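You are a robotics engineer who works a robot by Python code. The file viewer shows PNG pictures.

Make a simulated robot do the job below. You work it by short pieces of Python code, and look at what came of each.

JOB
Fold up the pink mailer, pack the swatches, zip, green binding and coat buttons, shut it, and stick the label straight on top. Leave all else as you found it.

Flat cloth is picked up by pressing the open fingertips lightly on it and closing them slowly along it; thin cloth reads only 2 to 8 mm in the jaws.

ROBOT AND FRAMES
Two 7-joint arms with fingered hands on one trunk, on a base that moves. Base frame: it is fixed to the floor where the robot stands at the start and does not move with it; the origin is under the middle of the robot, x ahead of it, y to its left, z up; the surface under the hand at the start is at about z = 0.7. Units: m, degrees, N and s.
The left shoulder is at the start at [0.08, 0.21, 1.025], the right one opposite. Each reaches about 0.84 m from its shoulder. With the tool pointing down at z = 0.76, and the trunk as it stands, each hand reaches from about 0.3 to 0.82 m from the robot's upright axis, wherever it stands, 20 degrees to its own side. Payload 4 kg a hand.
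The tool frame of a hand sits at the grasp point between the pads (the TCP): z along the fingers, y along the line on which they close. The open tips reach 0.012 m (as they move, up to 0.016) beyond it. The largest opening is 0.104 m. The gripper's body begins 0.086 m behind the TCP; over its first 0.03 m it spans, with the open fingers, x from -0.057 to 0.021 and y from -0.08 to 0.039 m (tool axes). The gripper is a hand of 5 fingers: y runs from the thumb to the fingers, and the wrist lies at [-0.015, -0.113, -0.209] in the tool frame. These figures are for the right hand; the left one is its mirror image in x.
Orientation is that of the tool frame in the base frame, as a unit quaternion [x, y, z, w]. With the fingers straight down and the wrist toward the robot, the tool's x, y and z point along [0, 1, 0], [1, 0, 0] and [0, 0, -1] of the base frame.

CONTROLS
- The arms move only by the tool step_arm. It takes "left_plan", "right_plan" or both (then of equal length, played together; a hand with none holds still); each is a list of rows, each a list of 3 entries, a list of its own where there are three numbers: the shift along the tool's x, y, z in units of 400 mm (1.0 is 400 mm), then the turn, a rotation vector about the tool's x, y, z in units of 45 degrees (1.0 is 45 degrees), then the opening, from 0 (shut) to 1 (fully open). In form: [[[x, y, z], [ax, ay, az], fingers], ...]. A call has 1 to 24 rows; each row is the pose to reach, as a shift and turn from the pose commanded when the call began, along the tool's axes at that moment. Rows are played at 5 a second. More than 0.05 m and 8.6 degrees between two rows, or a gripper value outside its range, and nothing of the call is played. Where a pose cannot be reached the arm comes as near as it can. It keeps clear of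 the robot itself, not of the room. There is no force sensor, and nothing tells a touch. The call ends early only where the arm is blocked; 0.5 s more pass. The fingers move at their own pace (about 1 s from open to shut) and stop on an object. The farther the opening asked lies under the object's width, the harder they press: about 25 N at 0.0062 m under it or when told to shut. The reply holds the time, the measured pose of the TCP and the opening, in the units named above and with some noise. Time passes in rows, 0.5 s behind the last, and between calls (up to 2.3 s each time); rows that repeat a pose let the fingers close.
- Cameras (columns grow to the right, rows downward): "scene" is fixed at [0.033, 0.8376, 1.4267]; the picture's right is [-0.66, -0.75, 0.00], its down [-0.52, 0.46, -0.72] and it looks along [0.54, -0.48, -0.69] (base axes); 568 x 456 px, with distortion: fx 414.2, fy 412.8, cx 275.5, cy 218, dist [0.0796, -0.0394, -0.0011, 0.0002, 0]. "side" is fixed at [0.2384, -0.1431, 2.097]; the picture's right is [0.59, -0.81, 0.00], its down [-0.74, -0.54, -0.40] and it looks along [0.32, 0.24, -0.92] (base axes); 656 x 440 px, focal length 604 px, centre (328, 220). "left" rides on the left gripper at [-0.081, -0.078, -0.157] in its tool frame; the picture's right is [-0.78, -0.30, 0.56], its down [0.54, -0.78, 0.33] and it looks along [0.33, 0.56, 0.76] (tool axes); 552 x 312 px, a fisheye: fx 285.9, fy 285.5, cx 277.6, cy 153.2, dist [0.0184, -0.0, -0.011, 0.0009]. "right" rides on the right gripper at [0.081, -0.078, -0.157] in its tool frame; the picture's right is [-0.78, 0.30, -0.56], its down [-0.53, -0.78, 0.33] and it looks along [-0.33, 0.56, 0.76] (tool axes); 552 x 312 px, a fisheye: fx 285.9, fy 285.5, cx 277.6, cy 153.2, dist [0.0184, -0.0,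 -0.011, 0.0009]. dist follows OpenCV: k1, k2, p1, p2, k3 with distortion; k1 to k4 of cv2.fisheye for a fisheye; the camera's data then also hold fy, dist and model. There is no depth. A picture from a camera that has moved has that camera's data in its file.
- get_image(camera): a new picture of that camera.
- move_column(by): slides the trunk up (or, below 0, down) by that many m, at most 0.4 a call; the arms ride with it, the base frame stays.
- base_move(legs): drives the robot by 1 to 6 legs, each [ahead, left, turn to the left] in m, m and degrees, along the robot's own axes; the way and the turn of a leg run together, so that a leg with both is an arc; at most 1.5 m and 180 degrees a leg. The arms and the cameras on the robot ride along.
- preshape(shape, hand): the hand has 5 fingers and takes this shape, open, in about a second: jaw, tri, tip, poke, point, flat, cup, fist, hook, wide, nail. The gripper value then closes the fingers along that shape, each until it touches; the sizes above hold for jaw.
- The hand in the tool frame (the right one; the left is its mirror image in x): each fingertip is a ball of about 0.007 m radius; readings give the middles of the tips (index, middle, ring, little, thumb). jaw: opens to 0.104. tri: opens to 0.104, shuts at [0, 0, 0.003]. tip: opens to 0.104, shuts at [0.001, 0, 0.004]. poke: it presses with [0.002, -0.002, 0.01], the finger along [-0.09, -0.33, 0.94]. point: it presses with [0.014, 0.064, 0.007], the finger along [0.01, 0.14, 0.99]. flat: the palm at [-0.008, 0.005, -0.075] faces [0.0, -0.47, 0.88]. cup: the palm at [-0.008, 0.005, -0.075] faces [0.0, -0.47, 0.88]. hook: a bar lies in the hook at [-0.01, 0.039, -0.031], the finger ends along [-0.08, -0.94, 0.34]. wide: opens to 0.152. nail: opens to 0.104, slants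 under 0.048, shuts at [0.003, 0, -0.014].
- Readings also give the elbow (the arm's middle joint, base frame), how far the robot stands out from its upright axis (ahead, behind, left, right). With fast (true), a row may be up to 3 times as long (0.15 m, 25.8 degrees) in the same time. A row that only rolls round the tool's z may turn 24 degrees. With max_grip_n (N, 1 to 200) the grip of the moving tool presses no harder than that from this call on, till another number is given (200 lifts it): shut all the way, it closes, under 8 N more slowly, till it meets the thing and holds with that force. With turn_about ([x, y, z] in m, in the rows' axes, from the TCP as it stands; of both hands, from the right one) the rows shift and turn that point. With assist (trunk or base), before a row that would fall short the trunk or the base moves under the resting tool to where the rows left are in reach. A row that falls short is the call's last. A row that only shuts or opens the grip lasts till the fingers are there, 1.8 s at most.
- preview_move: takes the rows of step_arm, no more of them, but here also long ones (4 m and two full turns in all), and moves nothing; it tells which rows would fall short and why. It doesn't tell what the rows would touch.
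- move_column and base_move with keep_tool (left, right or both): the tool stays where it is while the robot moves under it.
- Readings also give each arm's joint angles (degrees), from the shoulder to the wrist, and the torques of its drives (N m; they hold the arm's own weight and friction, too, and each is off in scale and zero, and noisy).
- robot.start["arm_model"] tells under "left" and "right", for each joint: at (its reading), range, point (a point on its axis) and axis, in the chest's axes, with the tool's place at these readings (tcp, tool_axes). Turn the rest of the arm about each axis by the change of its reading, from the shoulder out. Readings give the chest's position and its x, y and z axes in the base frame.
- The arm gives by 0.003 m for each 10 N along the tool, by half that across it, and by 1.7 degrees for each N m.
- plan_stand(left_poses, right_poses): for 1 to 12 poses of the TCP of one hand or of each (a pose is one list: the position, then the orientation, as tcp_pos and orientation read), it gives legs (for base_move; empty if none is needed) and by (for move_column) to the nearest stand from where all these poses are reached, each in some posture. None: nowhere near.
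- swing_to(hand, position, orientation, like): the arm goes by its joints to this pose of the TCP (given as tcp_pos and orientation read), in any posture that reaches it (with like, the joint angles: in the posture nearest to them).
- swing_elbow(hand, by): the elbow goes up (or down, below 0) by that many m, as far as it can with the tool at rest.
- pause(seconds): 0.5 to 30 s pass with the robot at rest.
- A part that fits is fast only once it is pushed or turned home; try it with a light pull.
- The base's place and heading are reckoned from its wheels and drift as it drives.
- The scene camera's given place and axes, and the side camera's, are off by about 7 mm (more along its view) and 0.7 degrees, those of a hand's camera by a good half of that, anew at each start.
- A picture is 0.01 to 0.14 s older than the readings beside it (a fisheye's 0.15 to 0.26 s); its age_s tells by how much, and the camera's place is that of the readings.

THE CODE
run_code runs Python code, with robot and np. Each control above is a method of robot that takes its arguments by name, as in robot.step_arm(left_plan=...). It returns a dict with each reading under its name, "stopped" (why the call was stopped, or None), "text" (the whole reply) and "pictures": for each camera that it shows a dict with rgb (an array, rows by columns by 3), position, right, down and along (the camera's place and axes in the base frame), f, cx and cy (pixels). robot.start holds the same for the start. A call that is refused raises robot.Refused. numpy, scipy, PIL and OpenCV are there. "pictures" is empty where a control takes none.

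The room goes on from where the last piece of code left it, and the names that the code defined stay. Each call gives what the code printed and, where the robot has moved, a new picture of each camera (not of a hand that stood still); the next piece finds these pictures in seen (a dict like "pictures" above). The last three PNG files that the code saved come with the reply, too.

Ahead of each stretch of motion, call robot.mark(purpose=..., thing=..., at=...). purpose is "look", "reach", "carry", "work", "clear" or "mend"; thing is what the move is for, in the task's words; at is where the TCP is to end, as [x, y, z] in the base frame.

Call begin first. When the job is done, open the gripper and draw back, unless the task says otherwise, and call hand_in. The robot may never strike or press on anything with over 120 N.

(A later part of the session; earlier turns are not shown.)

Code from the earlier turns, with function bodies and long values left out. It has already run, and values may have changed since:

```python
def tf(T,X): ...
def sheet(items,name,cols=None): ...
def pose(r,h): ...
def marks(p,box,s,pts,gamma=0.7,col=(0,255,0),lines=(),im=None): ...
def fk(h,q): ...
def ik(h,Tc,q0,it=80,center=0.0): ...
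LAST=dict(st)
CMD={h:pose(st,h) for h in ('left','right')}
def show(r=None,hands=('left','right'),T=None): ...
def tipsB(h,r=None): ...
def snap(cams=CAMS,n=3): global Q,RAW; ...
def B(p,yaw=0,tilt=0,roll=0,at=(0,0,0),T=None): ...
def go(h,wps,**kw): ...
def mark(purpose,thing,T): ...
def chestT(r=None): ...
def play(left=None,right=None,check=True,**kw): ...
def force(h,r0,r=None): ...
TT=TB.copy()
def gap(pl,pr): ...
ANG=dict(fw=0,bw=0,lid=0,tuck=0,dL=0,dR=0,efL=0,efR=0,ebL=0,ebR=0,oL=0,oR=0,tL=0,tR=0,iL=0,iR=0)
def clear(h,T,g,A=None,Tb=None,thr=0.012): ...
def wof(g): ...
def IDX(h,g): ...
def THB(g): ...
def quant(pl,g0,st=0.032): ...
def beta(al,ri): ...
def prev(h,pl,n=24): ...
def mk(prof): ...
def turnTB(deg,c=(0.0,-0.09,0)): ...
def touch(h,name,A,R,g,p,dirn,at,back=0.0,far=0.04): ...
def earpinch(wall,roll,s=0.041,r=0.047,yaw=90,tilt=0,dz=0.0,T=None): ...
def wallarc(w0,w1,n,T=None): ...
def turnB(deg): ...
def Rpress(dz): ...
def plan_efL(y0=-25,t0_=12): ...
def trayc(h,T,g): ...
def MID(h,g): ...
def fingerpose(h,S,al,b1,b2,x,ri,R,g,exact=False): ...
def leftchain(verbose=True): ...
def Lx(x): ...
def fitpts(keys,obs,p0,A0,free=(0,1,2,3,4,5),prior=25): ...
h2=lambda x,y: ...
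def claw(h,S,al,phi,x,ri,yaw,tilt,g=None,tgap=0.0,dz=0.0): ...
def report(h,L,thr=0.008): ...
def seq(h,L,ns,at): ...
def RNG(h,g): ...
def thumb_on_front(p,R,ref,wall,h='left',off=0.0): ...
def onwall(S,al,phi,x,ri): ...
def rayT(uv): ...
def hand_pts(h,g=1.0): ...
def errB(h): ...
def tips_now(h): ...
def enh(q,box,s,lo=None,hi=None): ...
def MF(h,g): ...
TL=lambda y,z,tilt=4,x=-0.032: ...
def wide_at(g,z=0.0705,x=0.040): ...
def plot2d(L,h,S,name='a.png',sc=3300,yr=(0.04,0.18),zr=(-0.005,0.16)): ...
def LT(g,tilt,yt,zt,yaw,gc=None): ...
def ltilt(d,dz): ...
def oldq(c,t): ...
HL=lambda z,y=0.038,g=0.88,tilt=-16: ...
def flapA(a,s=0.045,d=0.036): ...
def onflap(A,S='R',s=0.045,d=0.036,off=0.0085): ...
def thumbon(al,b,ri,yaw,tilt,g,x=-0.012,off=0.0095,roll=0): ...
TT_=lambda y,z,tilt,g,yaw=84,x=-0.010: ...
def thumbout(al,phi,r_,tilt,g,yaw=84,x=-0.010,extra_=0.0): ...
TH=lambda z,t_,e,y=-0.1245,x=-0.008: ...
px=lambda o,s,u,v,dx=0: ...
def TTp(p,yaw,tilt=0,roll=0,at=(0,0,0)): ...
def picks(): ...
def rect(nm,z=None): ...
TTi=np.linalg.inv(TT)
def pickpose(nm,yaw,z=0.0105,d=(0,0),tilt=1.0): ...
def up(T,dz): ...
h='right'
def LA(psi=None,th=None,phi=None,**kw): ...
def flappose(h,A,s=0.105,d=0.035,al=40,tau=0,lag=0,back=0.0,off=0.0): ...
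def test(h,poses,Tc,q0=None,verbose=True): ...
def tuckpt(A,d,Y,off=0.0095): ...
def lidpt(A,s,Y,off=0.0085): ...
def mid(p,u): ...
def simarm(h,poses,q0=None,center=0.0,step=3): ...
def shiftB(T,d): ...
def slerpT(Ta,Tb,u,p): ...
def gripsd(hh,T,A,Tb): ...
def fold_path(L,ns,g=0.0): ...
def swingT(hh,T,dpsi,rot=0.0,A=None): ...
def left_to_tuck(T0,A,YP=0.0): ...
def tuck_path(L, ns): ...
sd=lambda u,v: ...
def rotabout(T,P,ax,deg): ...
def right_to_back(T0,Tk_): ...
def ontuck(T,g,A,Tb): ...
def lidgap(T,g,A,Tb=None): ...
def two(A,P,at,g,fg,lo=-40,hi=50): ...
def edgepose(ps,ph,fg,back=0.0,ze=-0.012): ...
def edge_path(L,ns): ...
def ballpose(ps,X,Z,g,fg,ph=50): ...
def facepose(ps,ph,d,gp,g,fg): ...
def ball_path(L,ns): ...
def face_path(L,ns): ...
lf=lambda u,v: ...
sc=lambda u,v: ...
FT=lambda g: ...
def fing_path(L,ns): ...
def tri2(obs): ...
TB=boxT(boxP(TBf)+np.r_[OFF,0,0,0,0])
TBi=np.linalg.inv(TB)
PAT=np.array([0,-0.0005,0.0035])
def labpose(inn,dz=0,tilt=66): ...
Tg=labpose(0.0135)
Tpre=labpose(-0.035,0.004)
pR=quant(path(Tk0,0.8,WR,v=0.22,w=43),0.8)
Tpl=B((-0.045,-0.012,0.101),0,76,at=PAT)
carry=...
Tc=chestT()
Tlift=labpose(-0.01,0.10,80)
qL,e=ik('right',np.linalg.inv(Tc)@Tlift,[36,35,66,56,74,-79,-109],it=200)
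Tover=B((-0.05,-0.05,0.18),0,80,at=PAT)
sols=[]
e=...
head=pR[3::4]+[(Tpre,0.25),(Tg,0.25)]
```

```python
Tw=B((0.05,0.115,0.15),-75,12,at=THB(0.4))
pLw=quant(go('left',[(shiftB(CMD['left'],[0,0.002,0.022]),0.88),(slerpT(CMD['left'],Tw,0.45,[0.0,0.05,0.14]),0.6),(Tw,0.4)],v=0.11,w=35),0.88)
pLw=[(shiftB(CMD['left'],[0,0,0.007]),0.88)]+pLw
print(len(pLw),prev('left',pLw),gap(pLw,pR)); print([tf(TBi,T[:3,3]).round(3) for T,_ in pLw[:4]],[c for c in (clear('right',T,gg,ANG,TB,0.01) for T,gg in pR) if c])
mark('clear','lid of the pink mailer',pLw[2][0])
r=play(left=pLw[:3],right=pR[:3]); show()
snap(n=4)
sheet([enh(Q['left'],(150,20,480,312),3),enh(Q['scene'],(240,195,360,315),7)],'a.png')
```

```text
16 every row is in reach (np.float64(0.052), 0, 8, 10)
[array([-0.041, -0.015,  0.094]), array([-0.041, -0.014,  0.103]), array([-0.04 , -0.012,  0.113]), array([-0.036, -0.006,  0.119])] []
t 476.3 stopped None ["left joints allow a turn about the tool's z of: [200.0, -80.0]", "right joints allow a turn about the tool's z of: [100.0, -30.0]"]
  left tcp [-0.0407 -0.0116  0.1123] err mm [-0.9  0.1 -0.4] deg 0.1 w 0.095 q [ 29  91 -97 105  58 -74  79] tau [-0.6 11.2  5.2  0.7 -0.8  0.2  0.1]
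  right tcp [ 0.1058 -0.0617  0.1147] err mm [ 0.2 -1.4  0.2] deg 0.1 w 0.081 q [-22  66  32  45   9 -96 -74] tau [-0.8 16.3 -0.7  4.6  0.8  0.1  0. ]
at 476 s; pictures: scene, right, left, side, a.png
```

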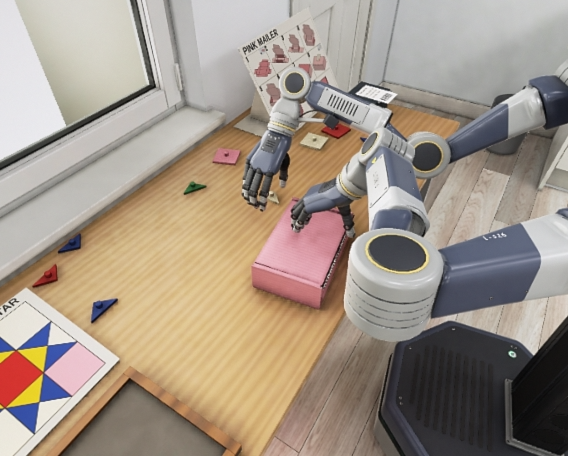

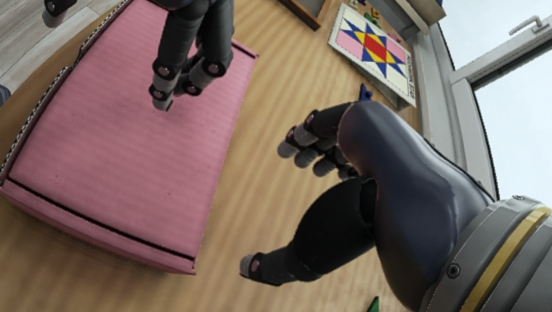

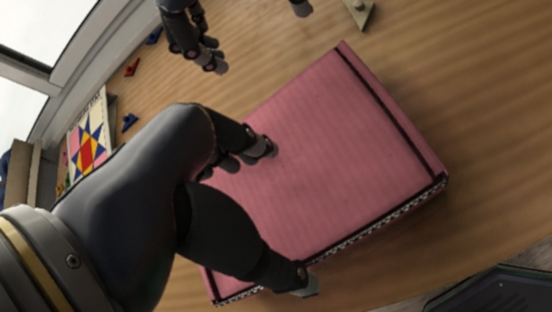

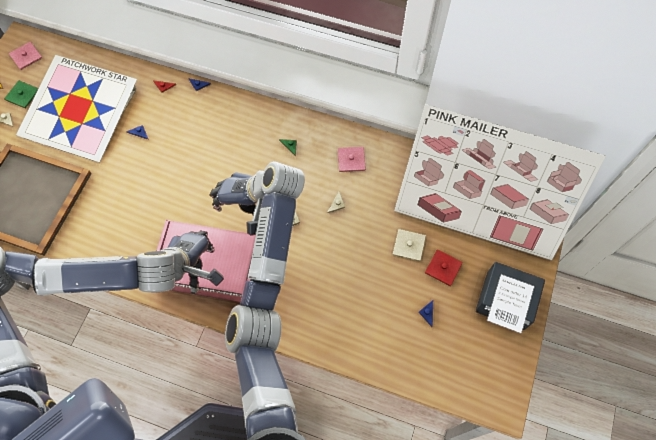

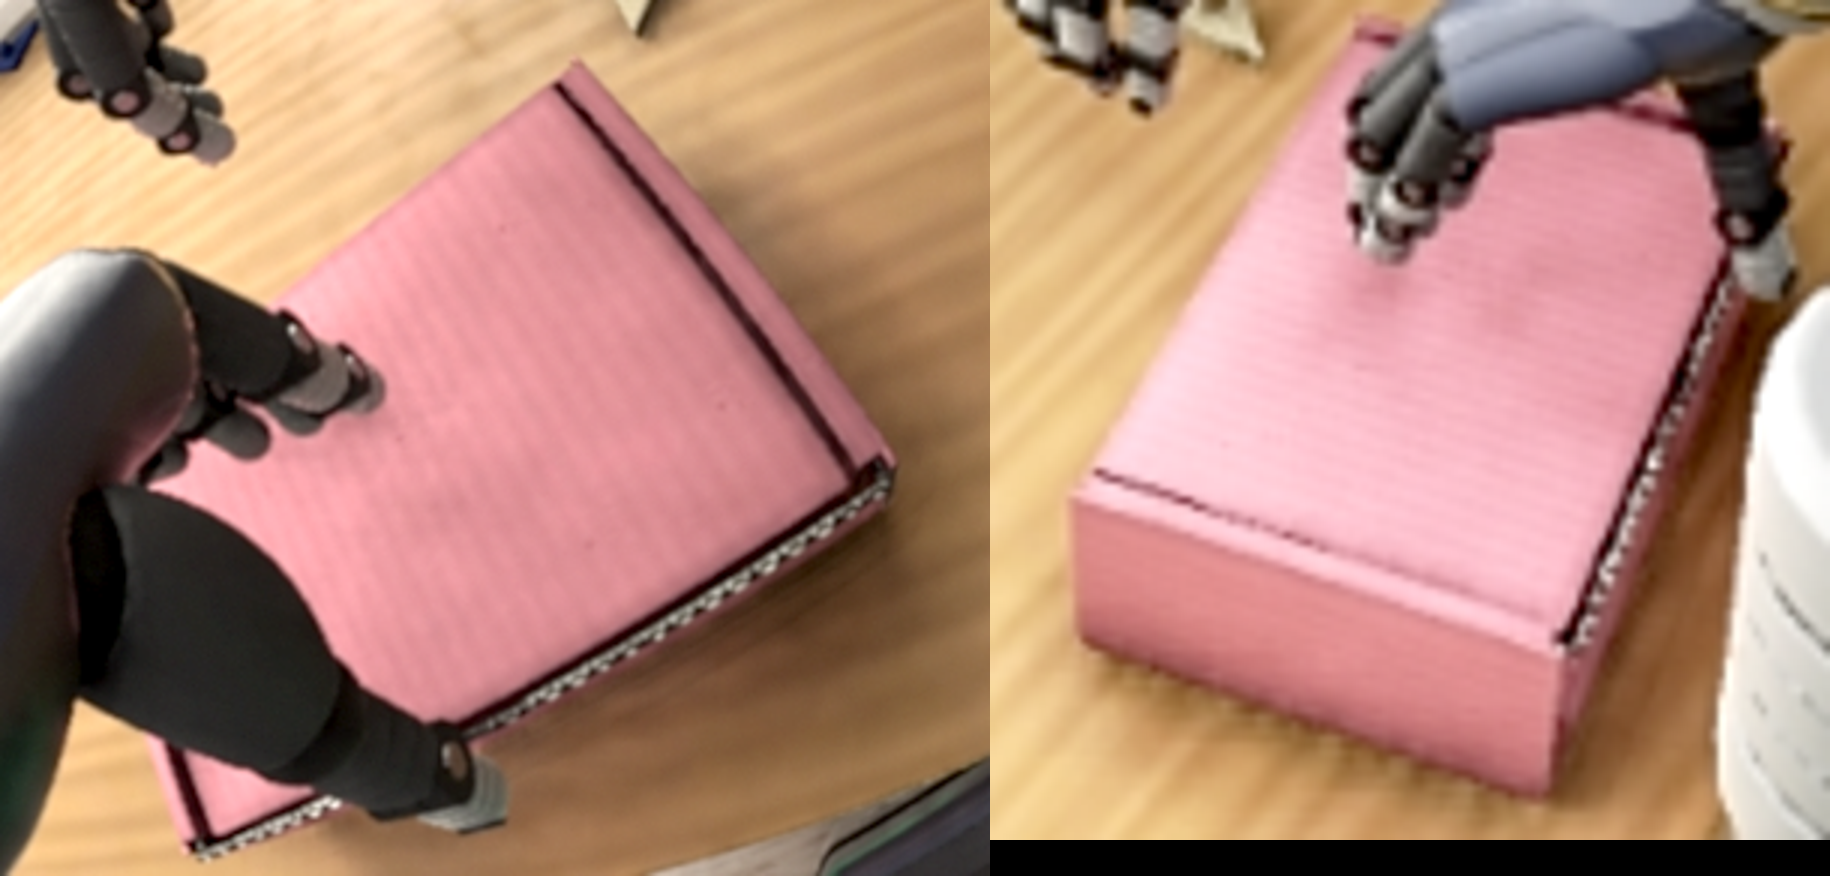

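```python
mark('reach','label',Tg)
r=play(left=pLw[3:],right=pR[3:]); show(); print(tf(TTi,pose(r,'right')[:3,3]).round(4))
snap(n=4); QL3=Q['right']
LR=np.array([[0.0275,-0.759,0.073],[0.0247,-0.8355,0.073],[0.1395,-0.8402,0.073],[0.1422,-0.7635,0.073],[0.0275,-0.759,0.073]])
tips=[tf(Tg,p) for p in (THB(0.25),IDX(h,0.25))]
sheet([marks(Q['right'],(0,0,552,312),3,tips,0.8,lines=[tf(TT,LR)])],'a.png')
sheet([marks(Q['scene'],(335,60,475,150),8,[],0.8)],'b.png')
```

```text
t 481.2 stopped None ["left joints allow a turn about the tool's z of: [70.0, -230.0]", "right joints allow a turn about the tool's z of: [150.0, -90.0]"]
  left tcp [0.0573 0.089  0.159 ] err mm [0.1 0.8 1. ] deg 0.4 w 0.0394 q [ 44  78 -76  66 115 -71 -62] tau [-0.2 13.9  5.7  2.5  0.8  0.5  0. ]
  right tcp [-0.0871 -0.6865  0.0774] err mm [-0.5 -1.  -1.5] deg 0.3 w 0.0268 q [  32   38   84   64   63  -92 -106] tau [-0.4 10.6 -1.8  3.5  1.1 -0.3  0. ]
[-0.0123 -0.797   0.0774]
at 481 s; pictures: scene, right, left, side, a.png, b.png
```

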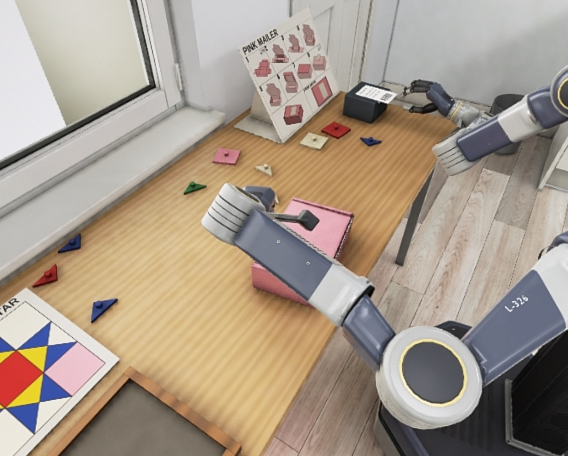

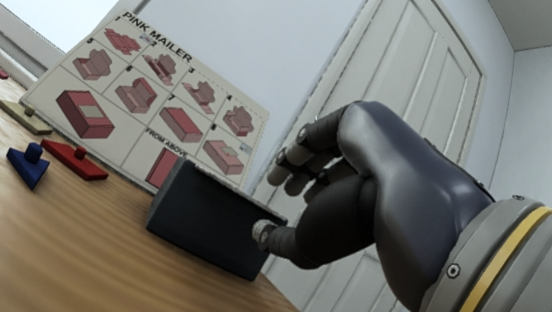

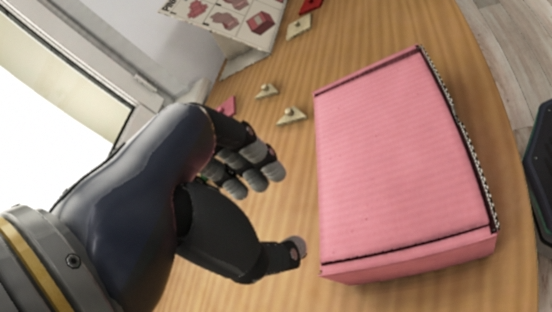

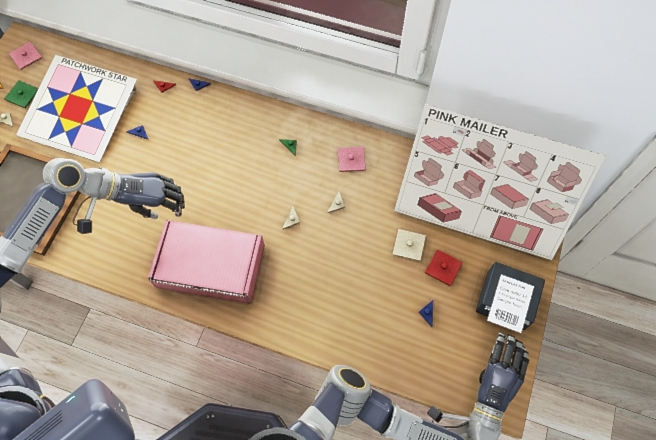

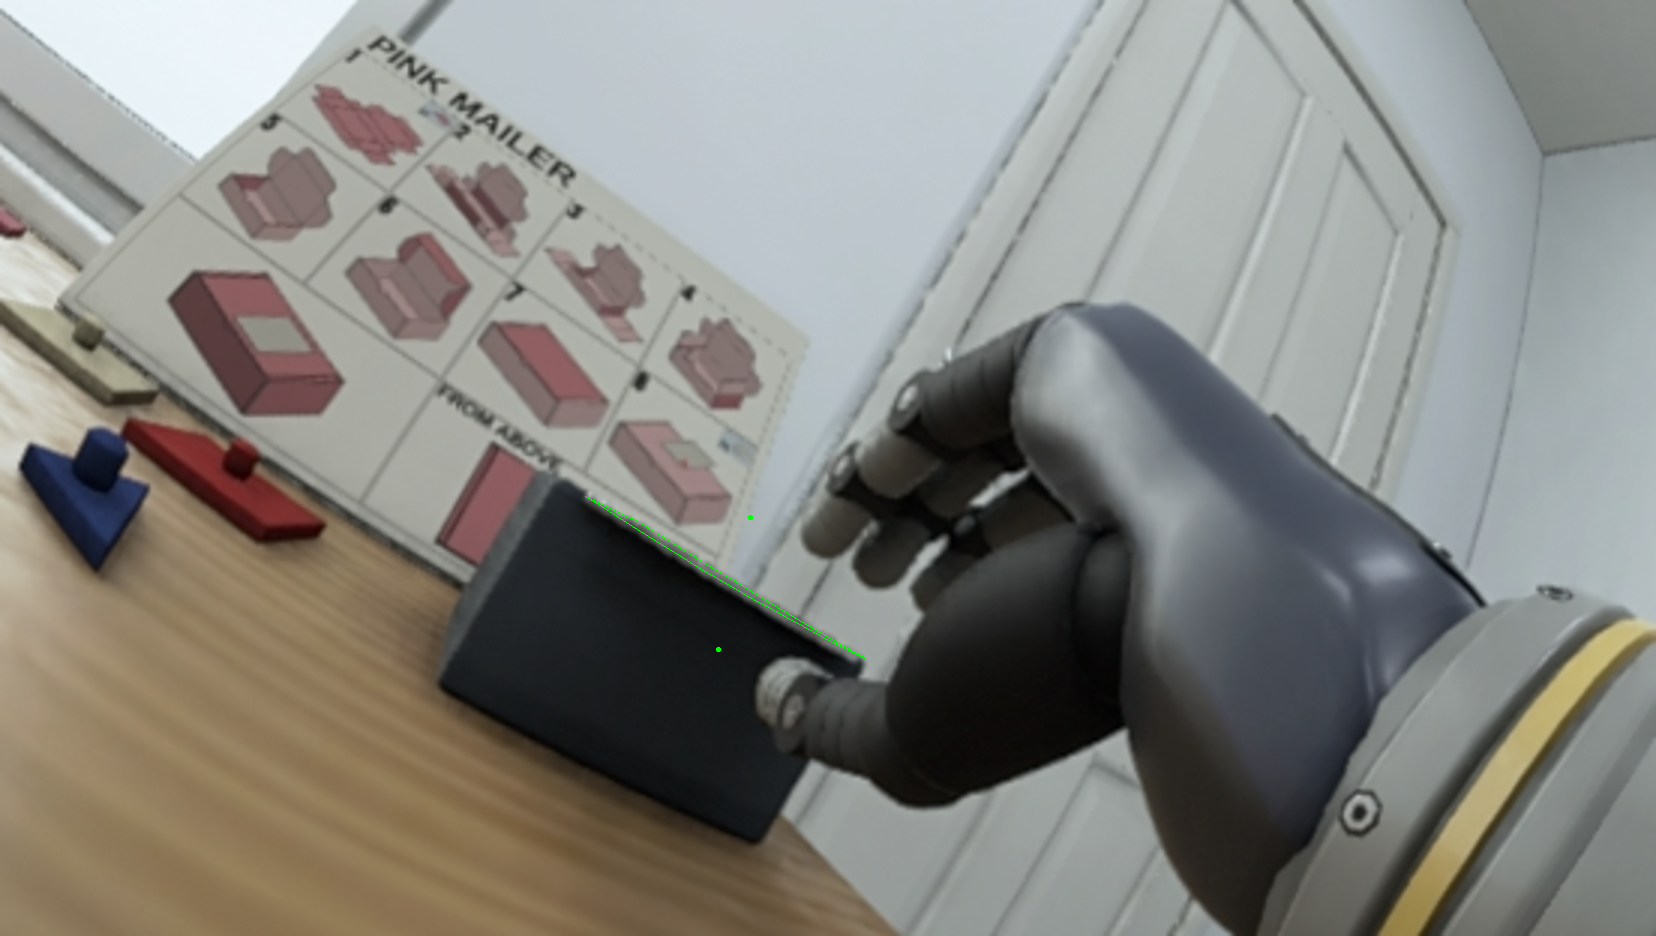

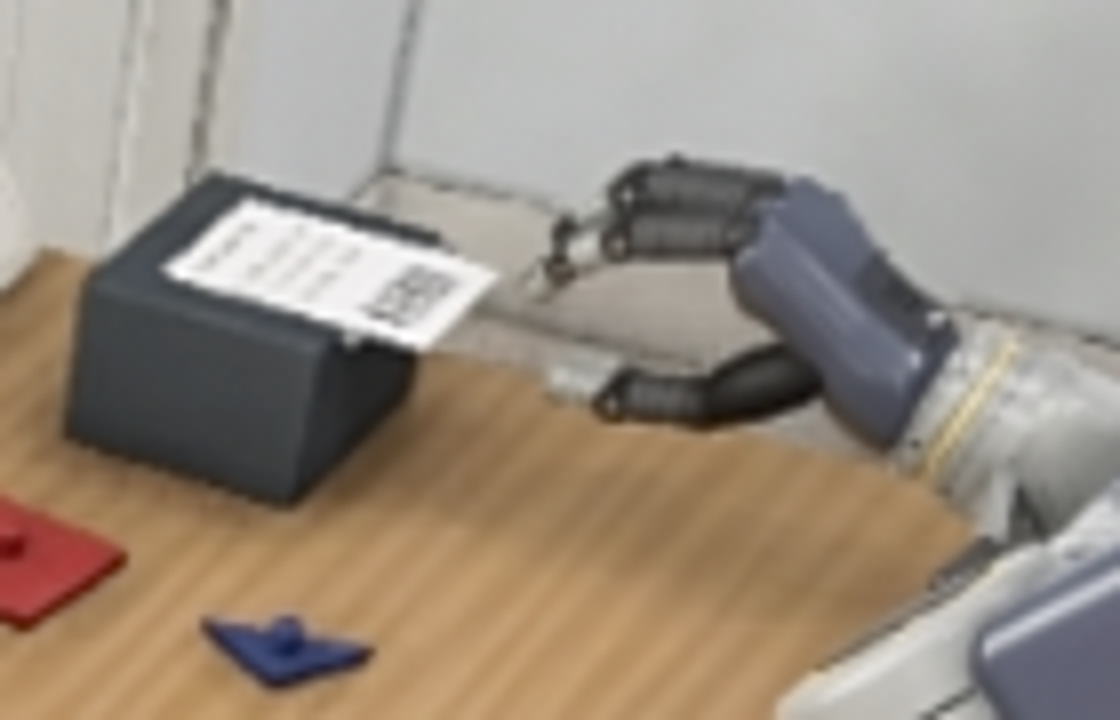

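```python
sheet([enh(QL3,(170,140,310,240),10)],'c.png')
Tg=labpose(0.013,0.0008,66.5)
pG=go('right',[(Tg,0.25)],n=4)+[(Tg,0.25),(Tg,0.0)]
mark('reach','label',Tg); r0=LAST
r=play(right=pG,max_grip_n=9); show(hands=('right',)); print(tf(TTi@TB,tipsB('right')).round(4),force('right',r0))
snap(n=4)
sheet([marks(Q['right'],(130,80,400,280),5,[],0.7,lines=[tf(TT,LR)])],'a.png')
sheet([marks(Q['scene'],(335,60,445,140),8,[],0.8),marks(Q['side'],(465,255,555,375),6,[],0.8)],'b.png')
```

```text
t 484.1 stopped None ["right joints allow a turn about the tool's z of: [140.0, -90.0]"]
  right tcp [-0.0427 -0.6943  0.076 ] err mm [-3.1  0.9  0.3] deg 0.2 w 0.0 q [  33   42   82   57   62  -86 -111] tau [-0.5 10.6 -1.9  2.4  0.5 -0.3 -0. ]
[[ 0.0403 -0.7914  0.0792]
 [ 0.0393 -0.8078  0.0808]
 [ 0.0339 -0.825   0.0797]
 [ 0.0209 -0.8398  0.0824]
 [ 0.0334 -0.7968  0.0685]] [ 2.2 -0.2 -2.1]
at 484 s; pictures: scene, right, side, c.png, a.png, b.png
```

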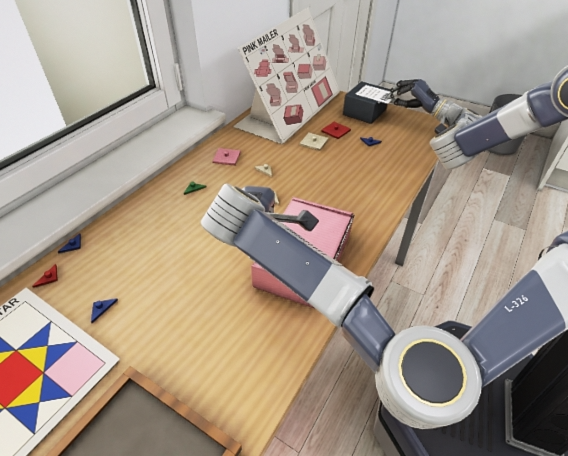

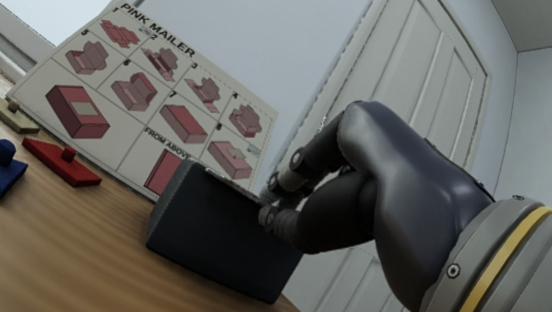

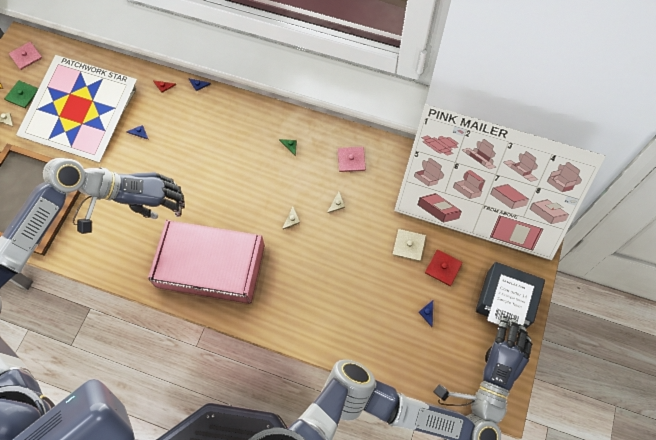

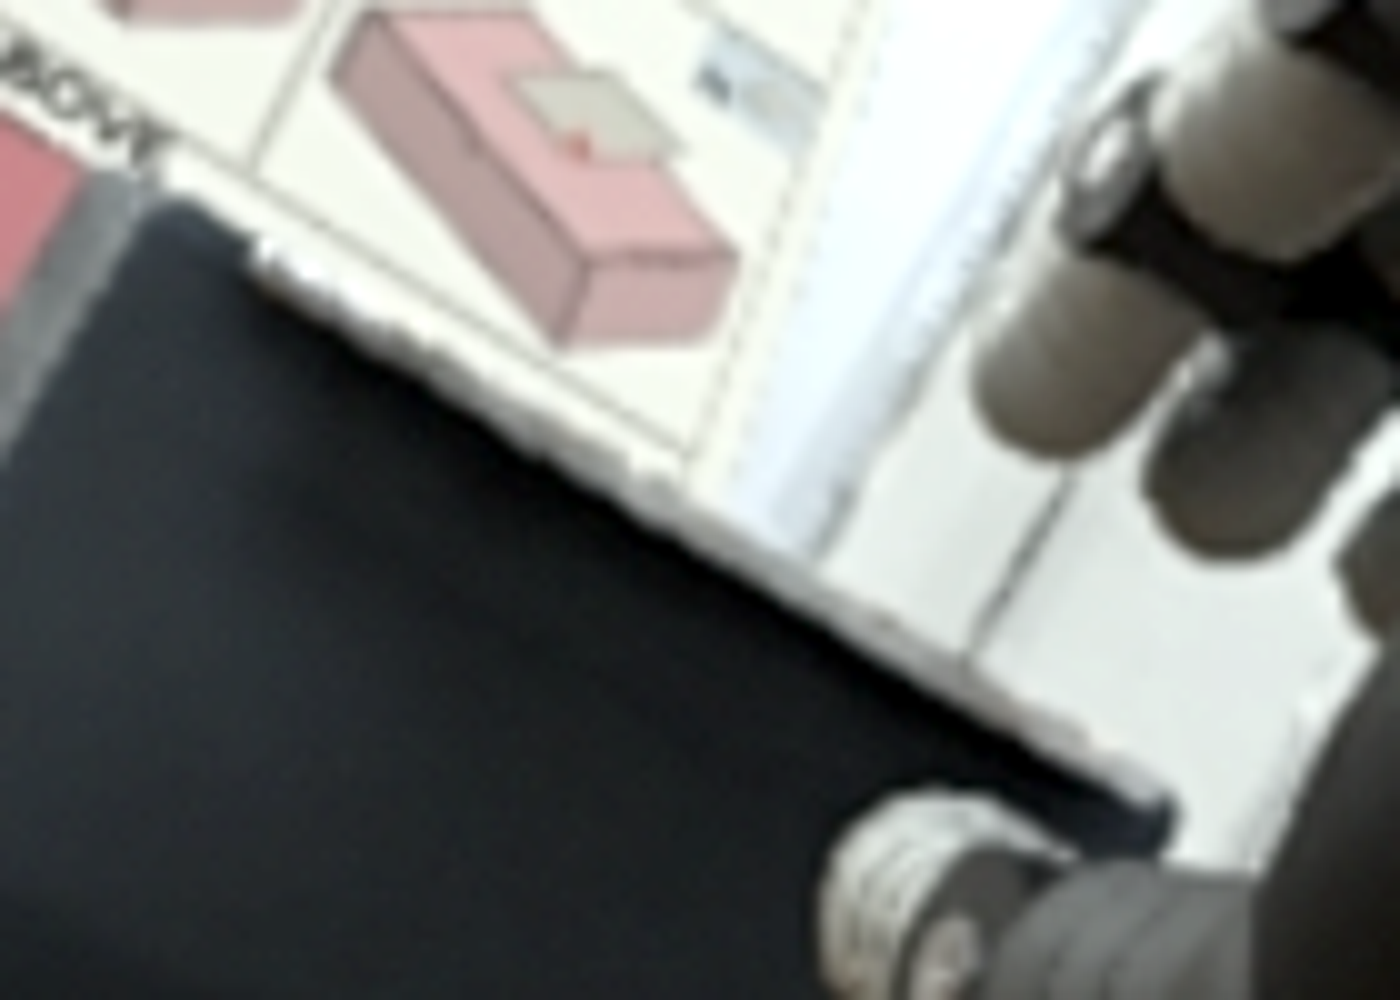

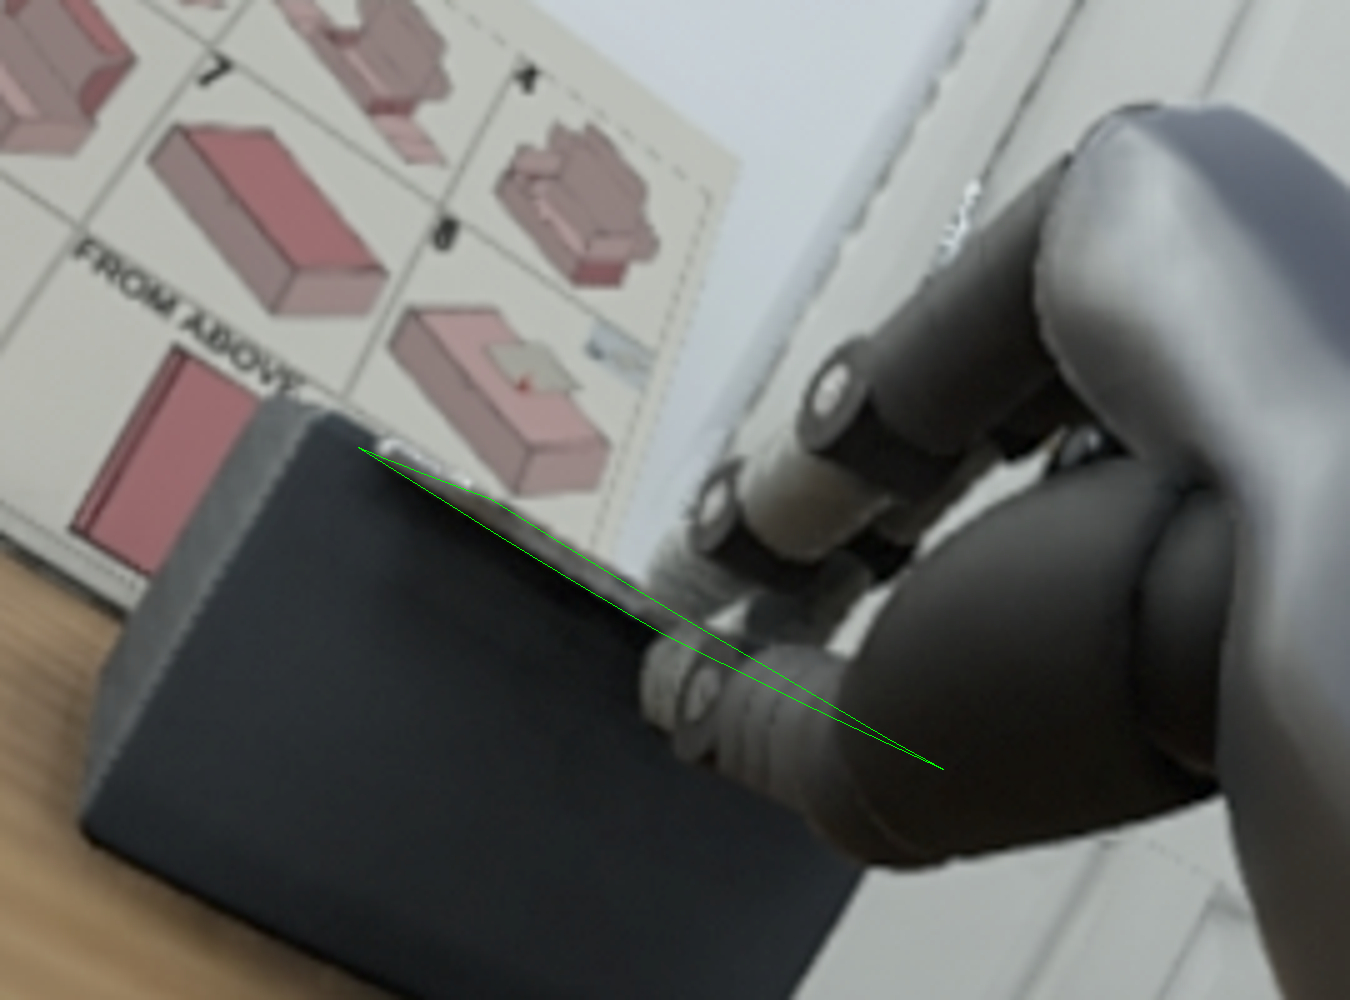

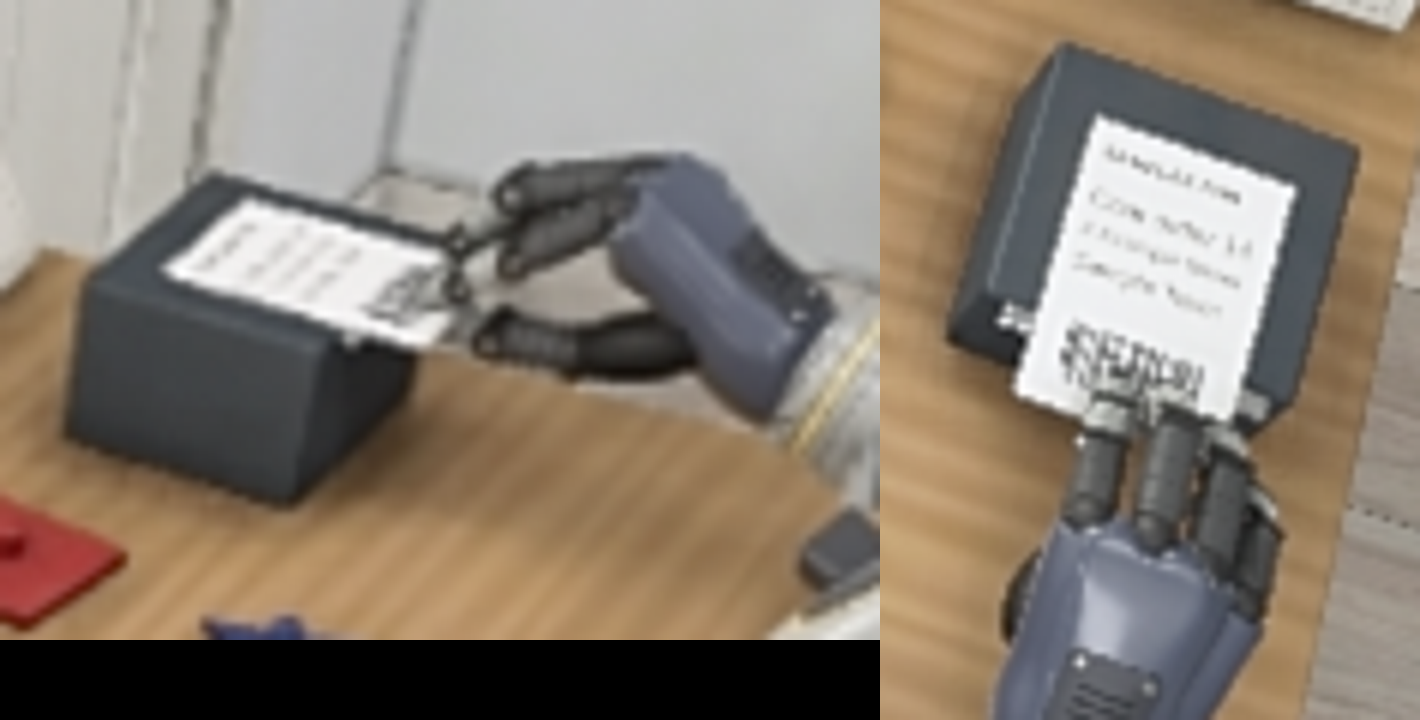

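```python
T1_=labpose(0.009,0.045,79)
pP=go('right',[(labpose(0.012,0.012,69),0.0),(T1_,0.0)],n=6,at=PAT)
print([clear('right',T,0,ANG,TB,0.02) for T,_ in pP],prev('right',pP))
mark('carry','label',T1_)
r=play(right=pP); show(hands=('right',)); print(tf(TTi@TB,tipsB('right')).round(4),force('right',r0))
snap(n=4)
sheet([marks(Q['right'],(100,60,400,312),4,[],0.7)],'a.png')
sheet([marks(Q['scene'],(335,50,445,140),8,[],0.8),marks(Q['side'],(465,255,555,375),6,[],0.8)],'b.png')
```

```text
[{'table': (8, '14')}, {'table': (7, '14')}, {'table': (6, '14')}, {'table': (4, '14')}, {'table': (1, '14')}, {'table': (-2, '14')}] every row is in reach
t 485.7 stopped None ["right joints allow a turn about the tool's z of: [170.0, -80.0]"]
  right tcp [-0.0456 -0.6947  0.1177] err mm [-1.7 -0.3 -1.5] deg 0.3 w 0.0 q [  34   43   84   54   70  -92 -114] tau [ 0.  12.4 -1.7  2.9  1.1 -0.6 -0. ]
[[ 0.0361 -0.7931  0.1207]
 [ 0.0349 -0.8082  0.1235]
 [ 0.0281 -0.8247  0.1196]
 [ 0.0171 -0.8407  0.1215]
 [ 0.0324 -0.7999  0.1115]] [ 1.4 -0.   1.3]
at 486 s; pictures: scene, right, side, a.png, b.png
```

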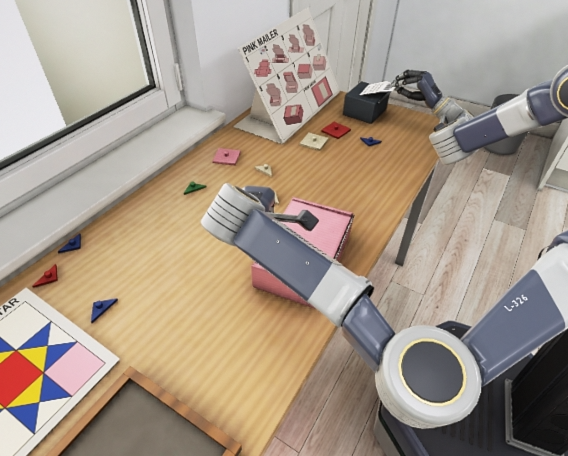

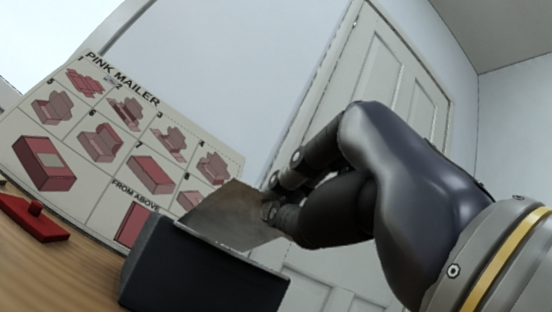

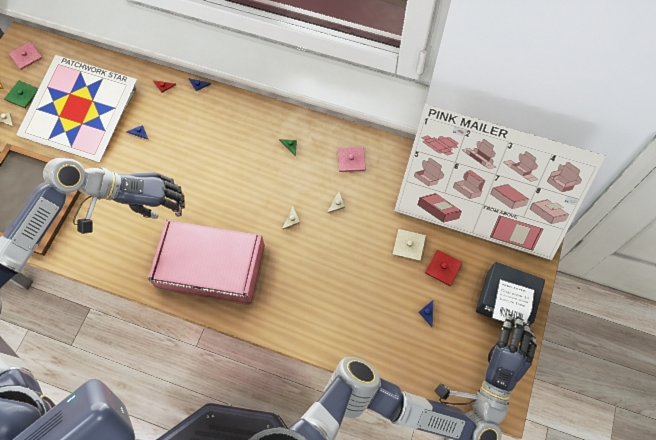

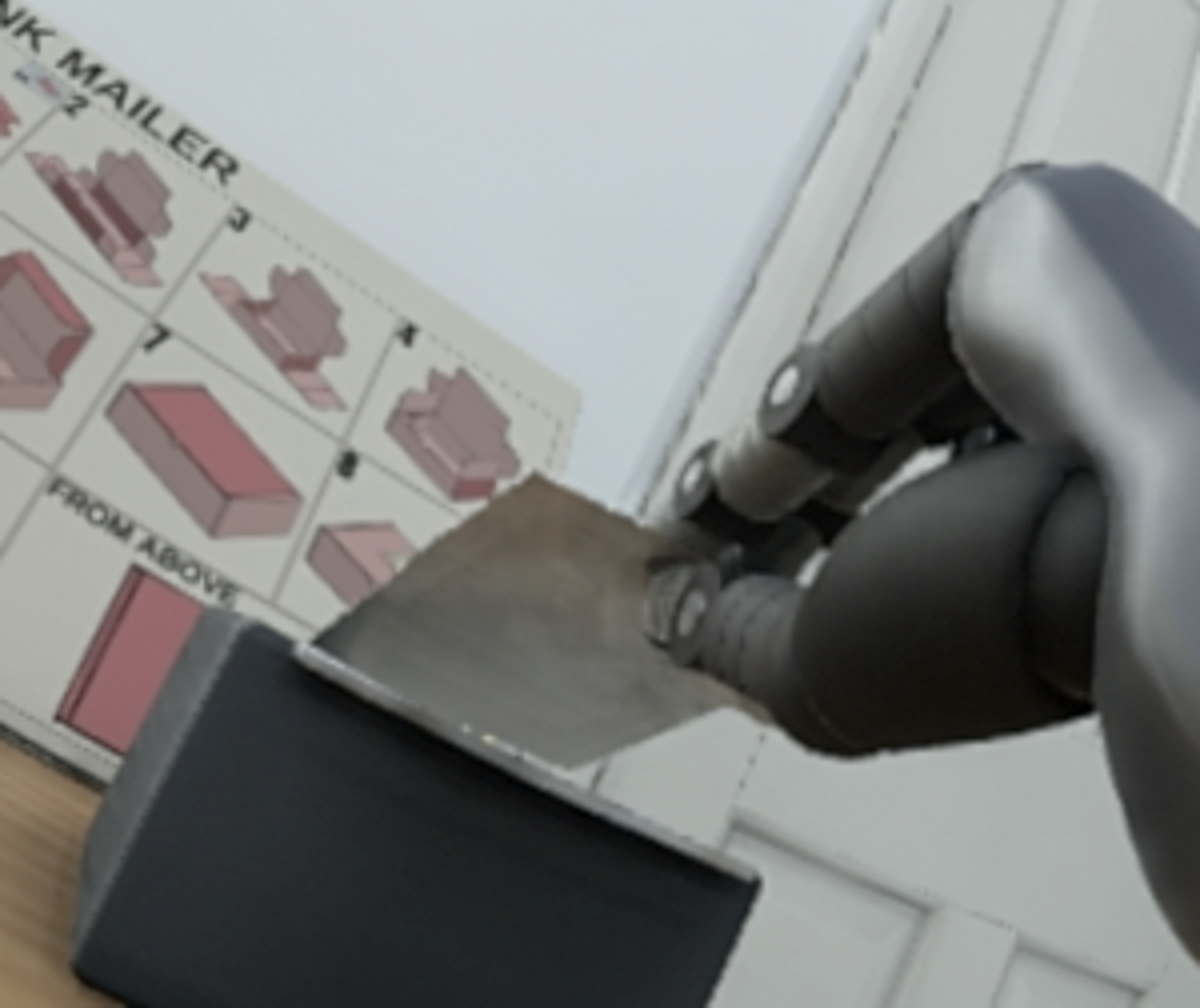

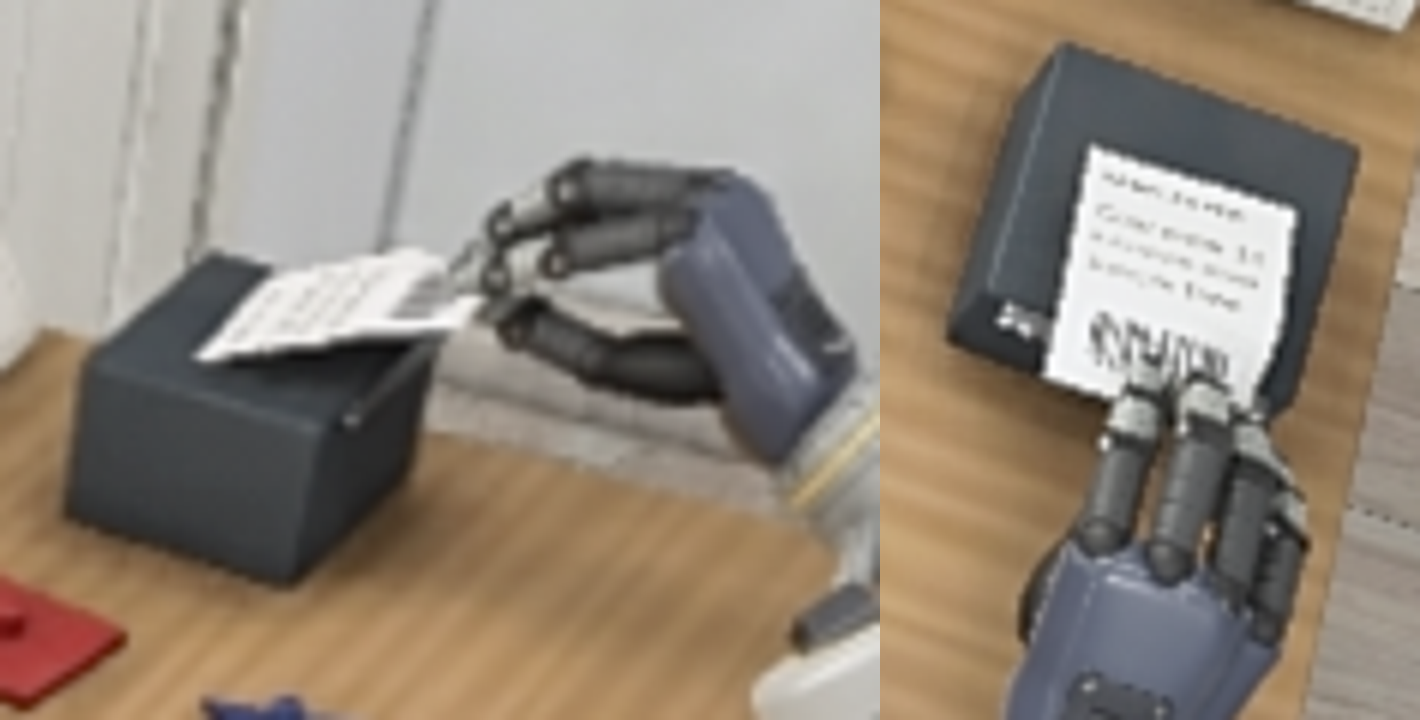

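```python
T2_=labpose(0.005,0.11,80)
pP=go('right',[(T2_,0.0)],n=4,at=PAT)
mark('carry','label',T2_)
r=play(right=pP); show(hands=('right',)); print(tf(TTi@TB,tipsB('right')).round(4))
snap(n=4)
sheet([marks(Q['right'],(100,60,400,312),4,[],0.7)],'a.png')
sheet([marks(Q['scene'],(335,40,445,130),8,[],0.8),marks(Q['side'],(475,255,565,375),6,[],0.8)],'b.png')
```

```text
t 487.0 stopped None ["right joints allow a turn about the tool's z of: [150.0, -100.0]"]
  right tcp [-0.0488 -0.6941  0.1841] err mm [-1.1 -0.6 -0. ] deg 0.1 w 0.0 q [  28   47   86   66   69  -91 -104] tau [ 0.2 12.  -2.5  2.9  1.1 -0.4 -0. ]
[[ 0.0327 -0.793   0.1872]
 [ 0.0303 -0.809   0.1897]
 [ 0.025  -0.8248  0.1876]
 [ 0.0137 -0.8407  0.1878]
 [ 0.0286 -0.7982  0.1781]]
at 487 s; pictures: scene, right, side, a.png, b.png
```

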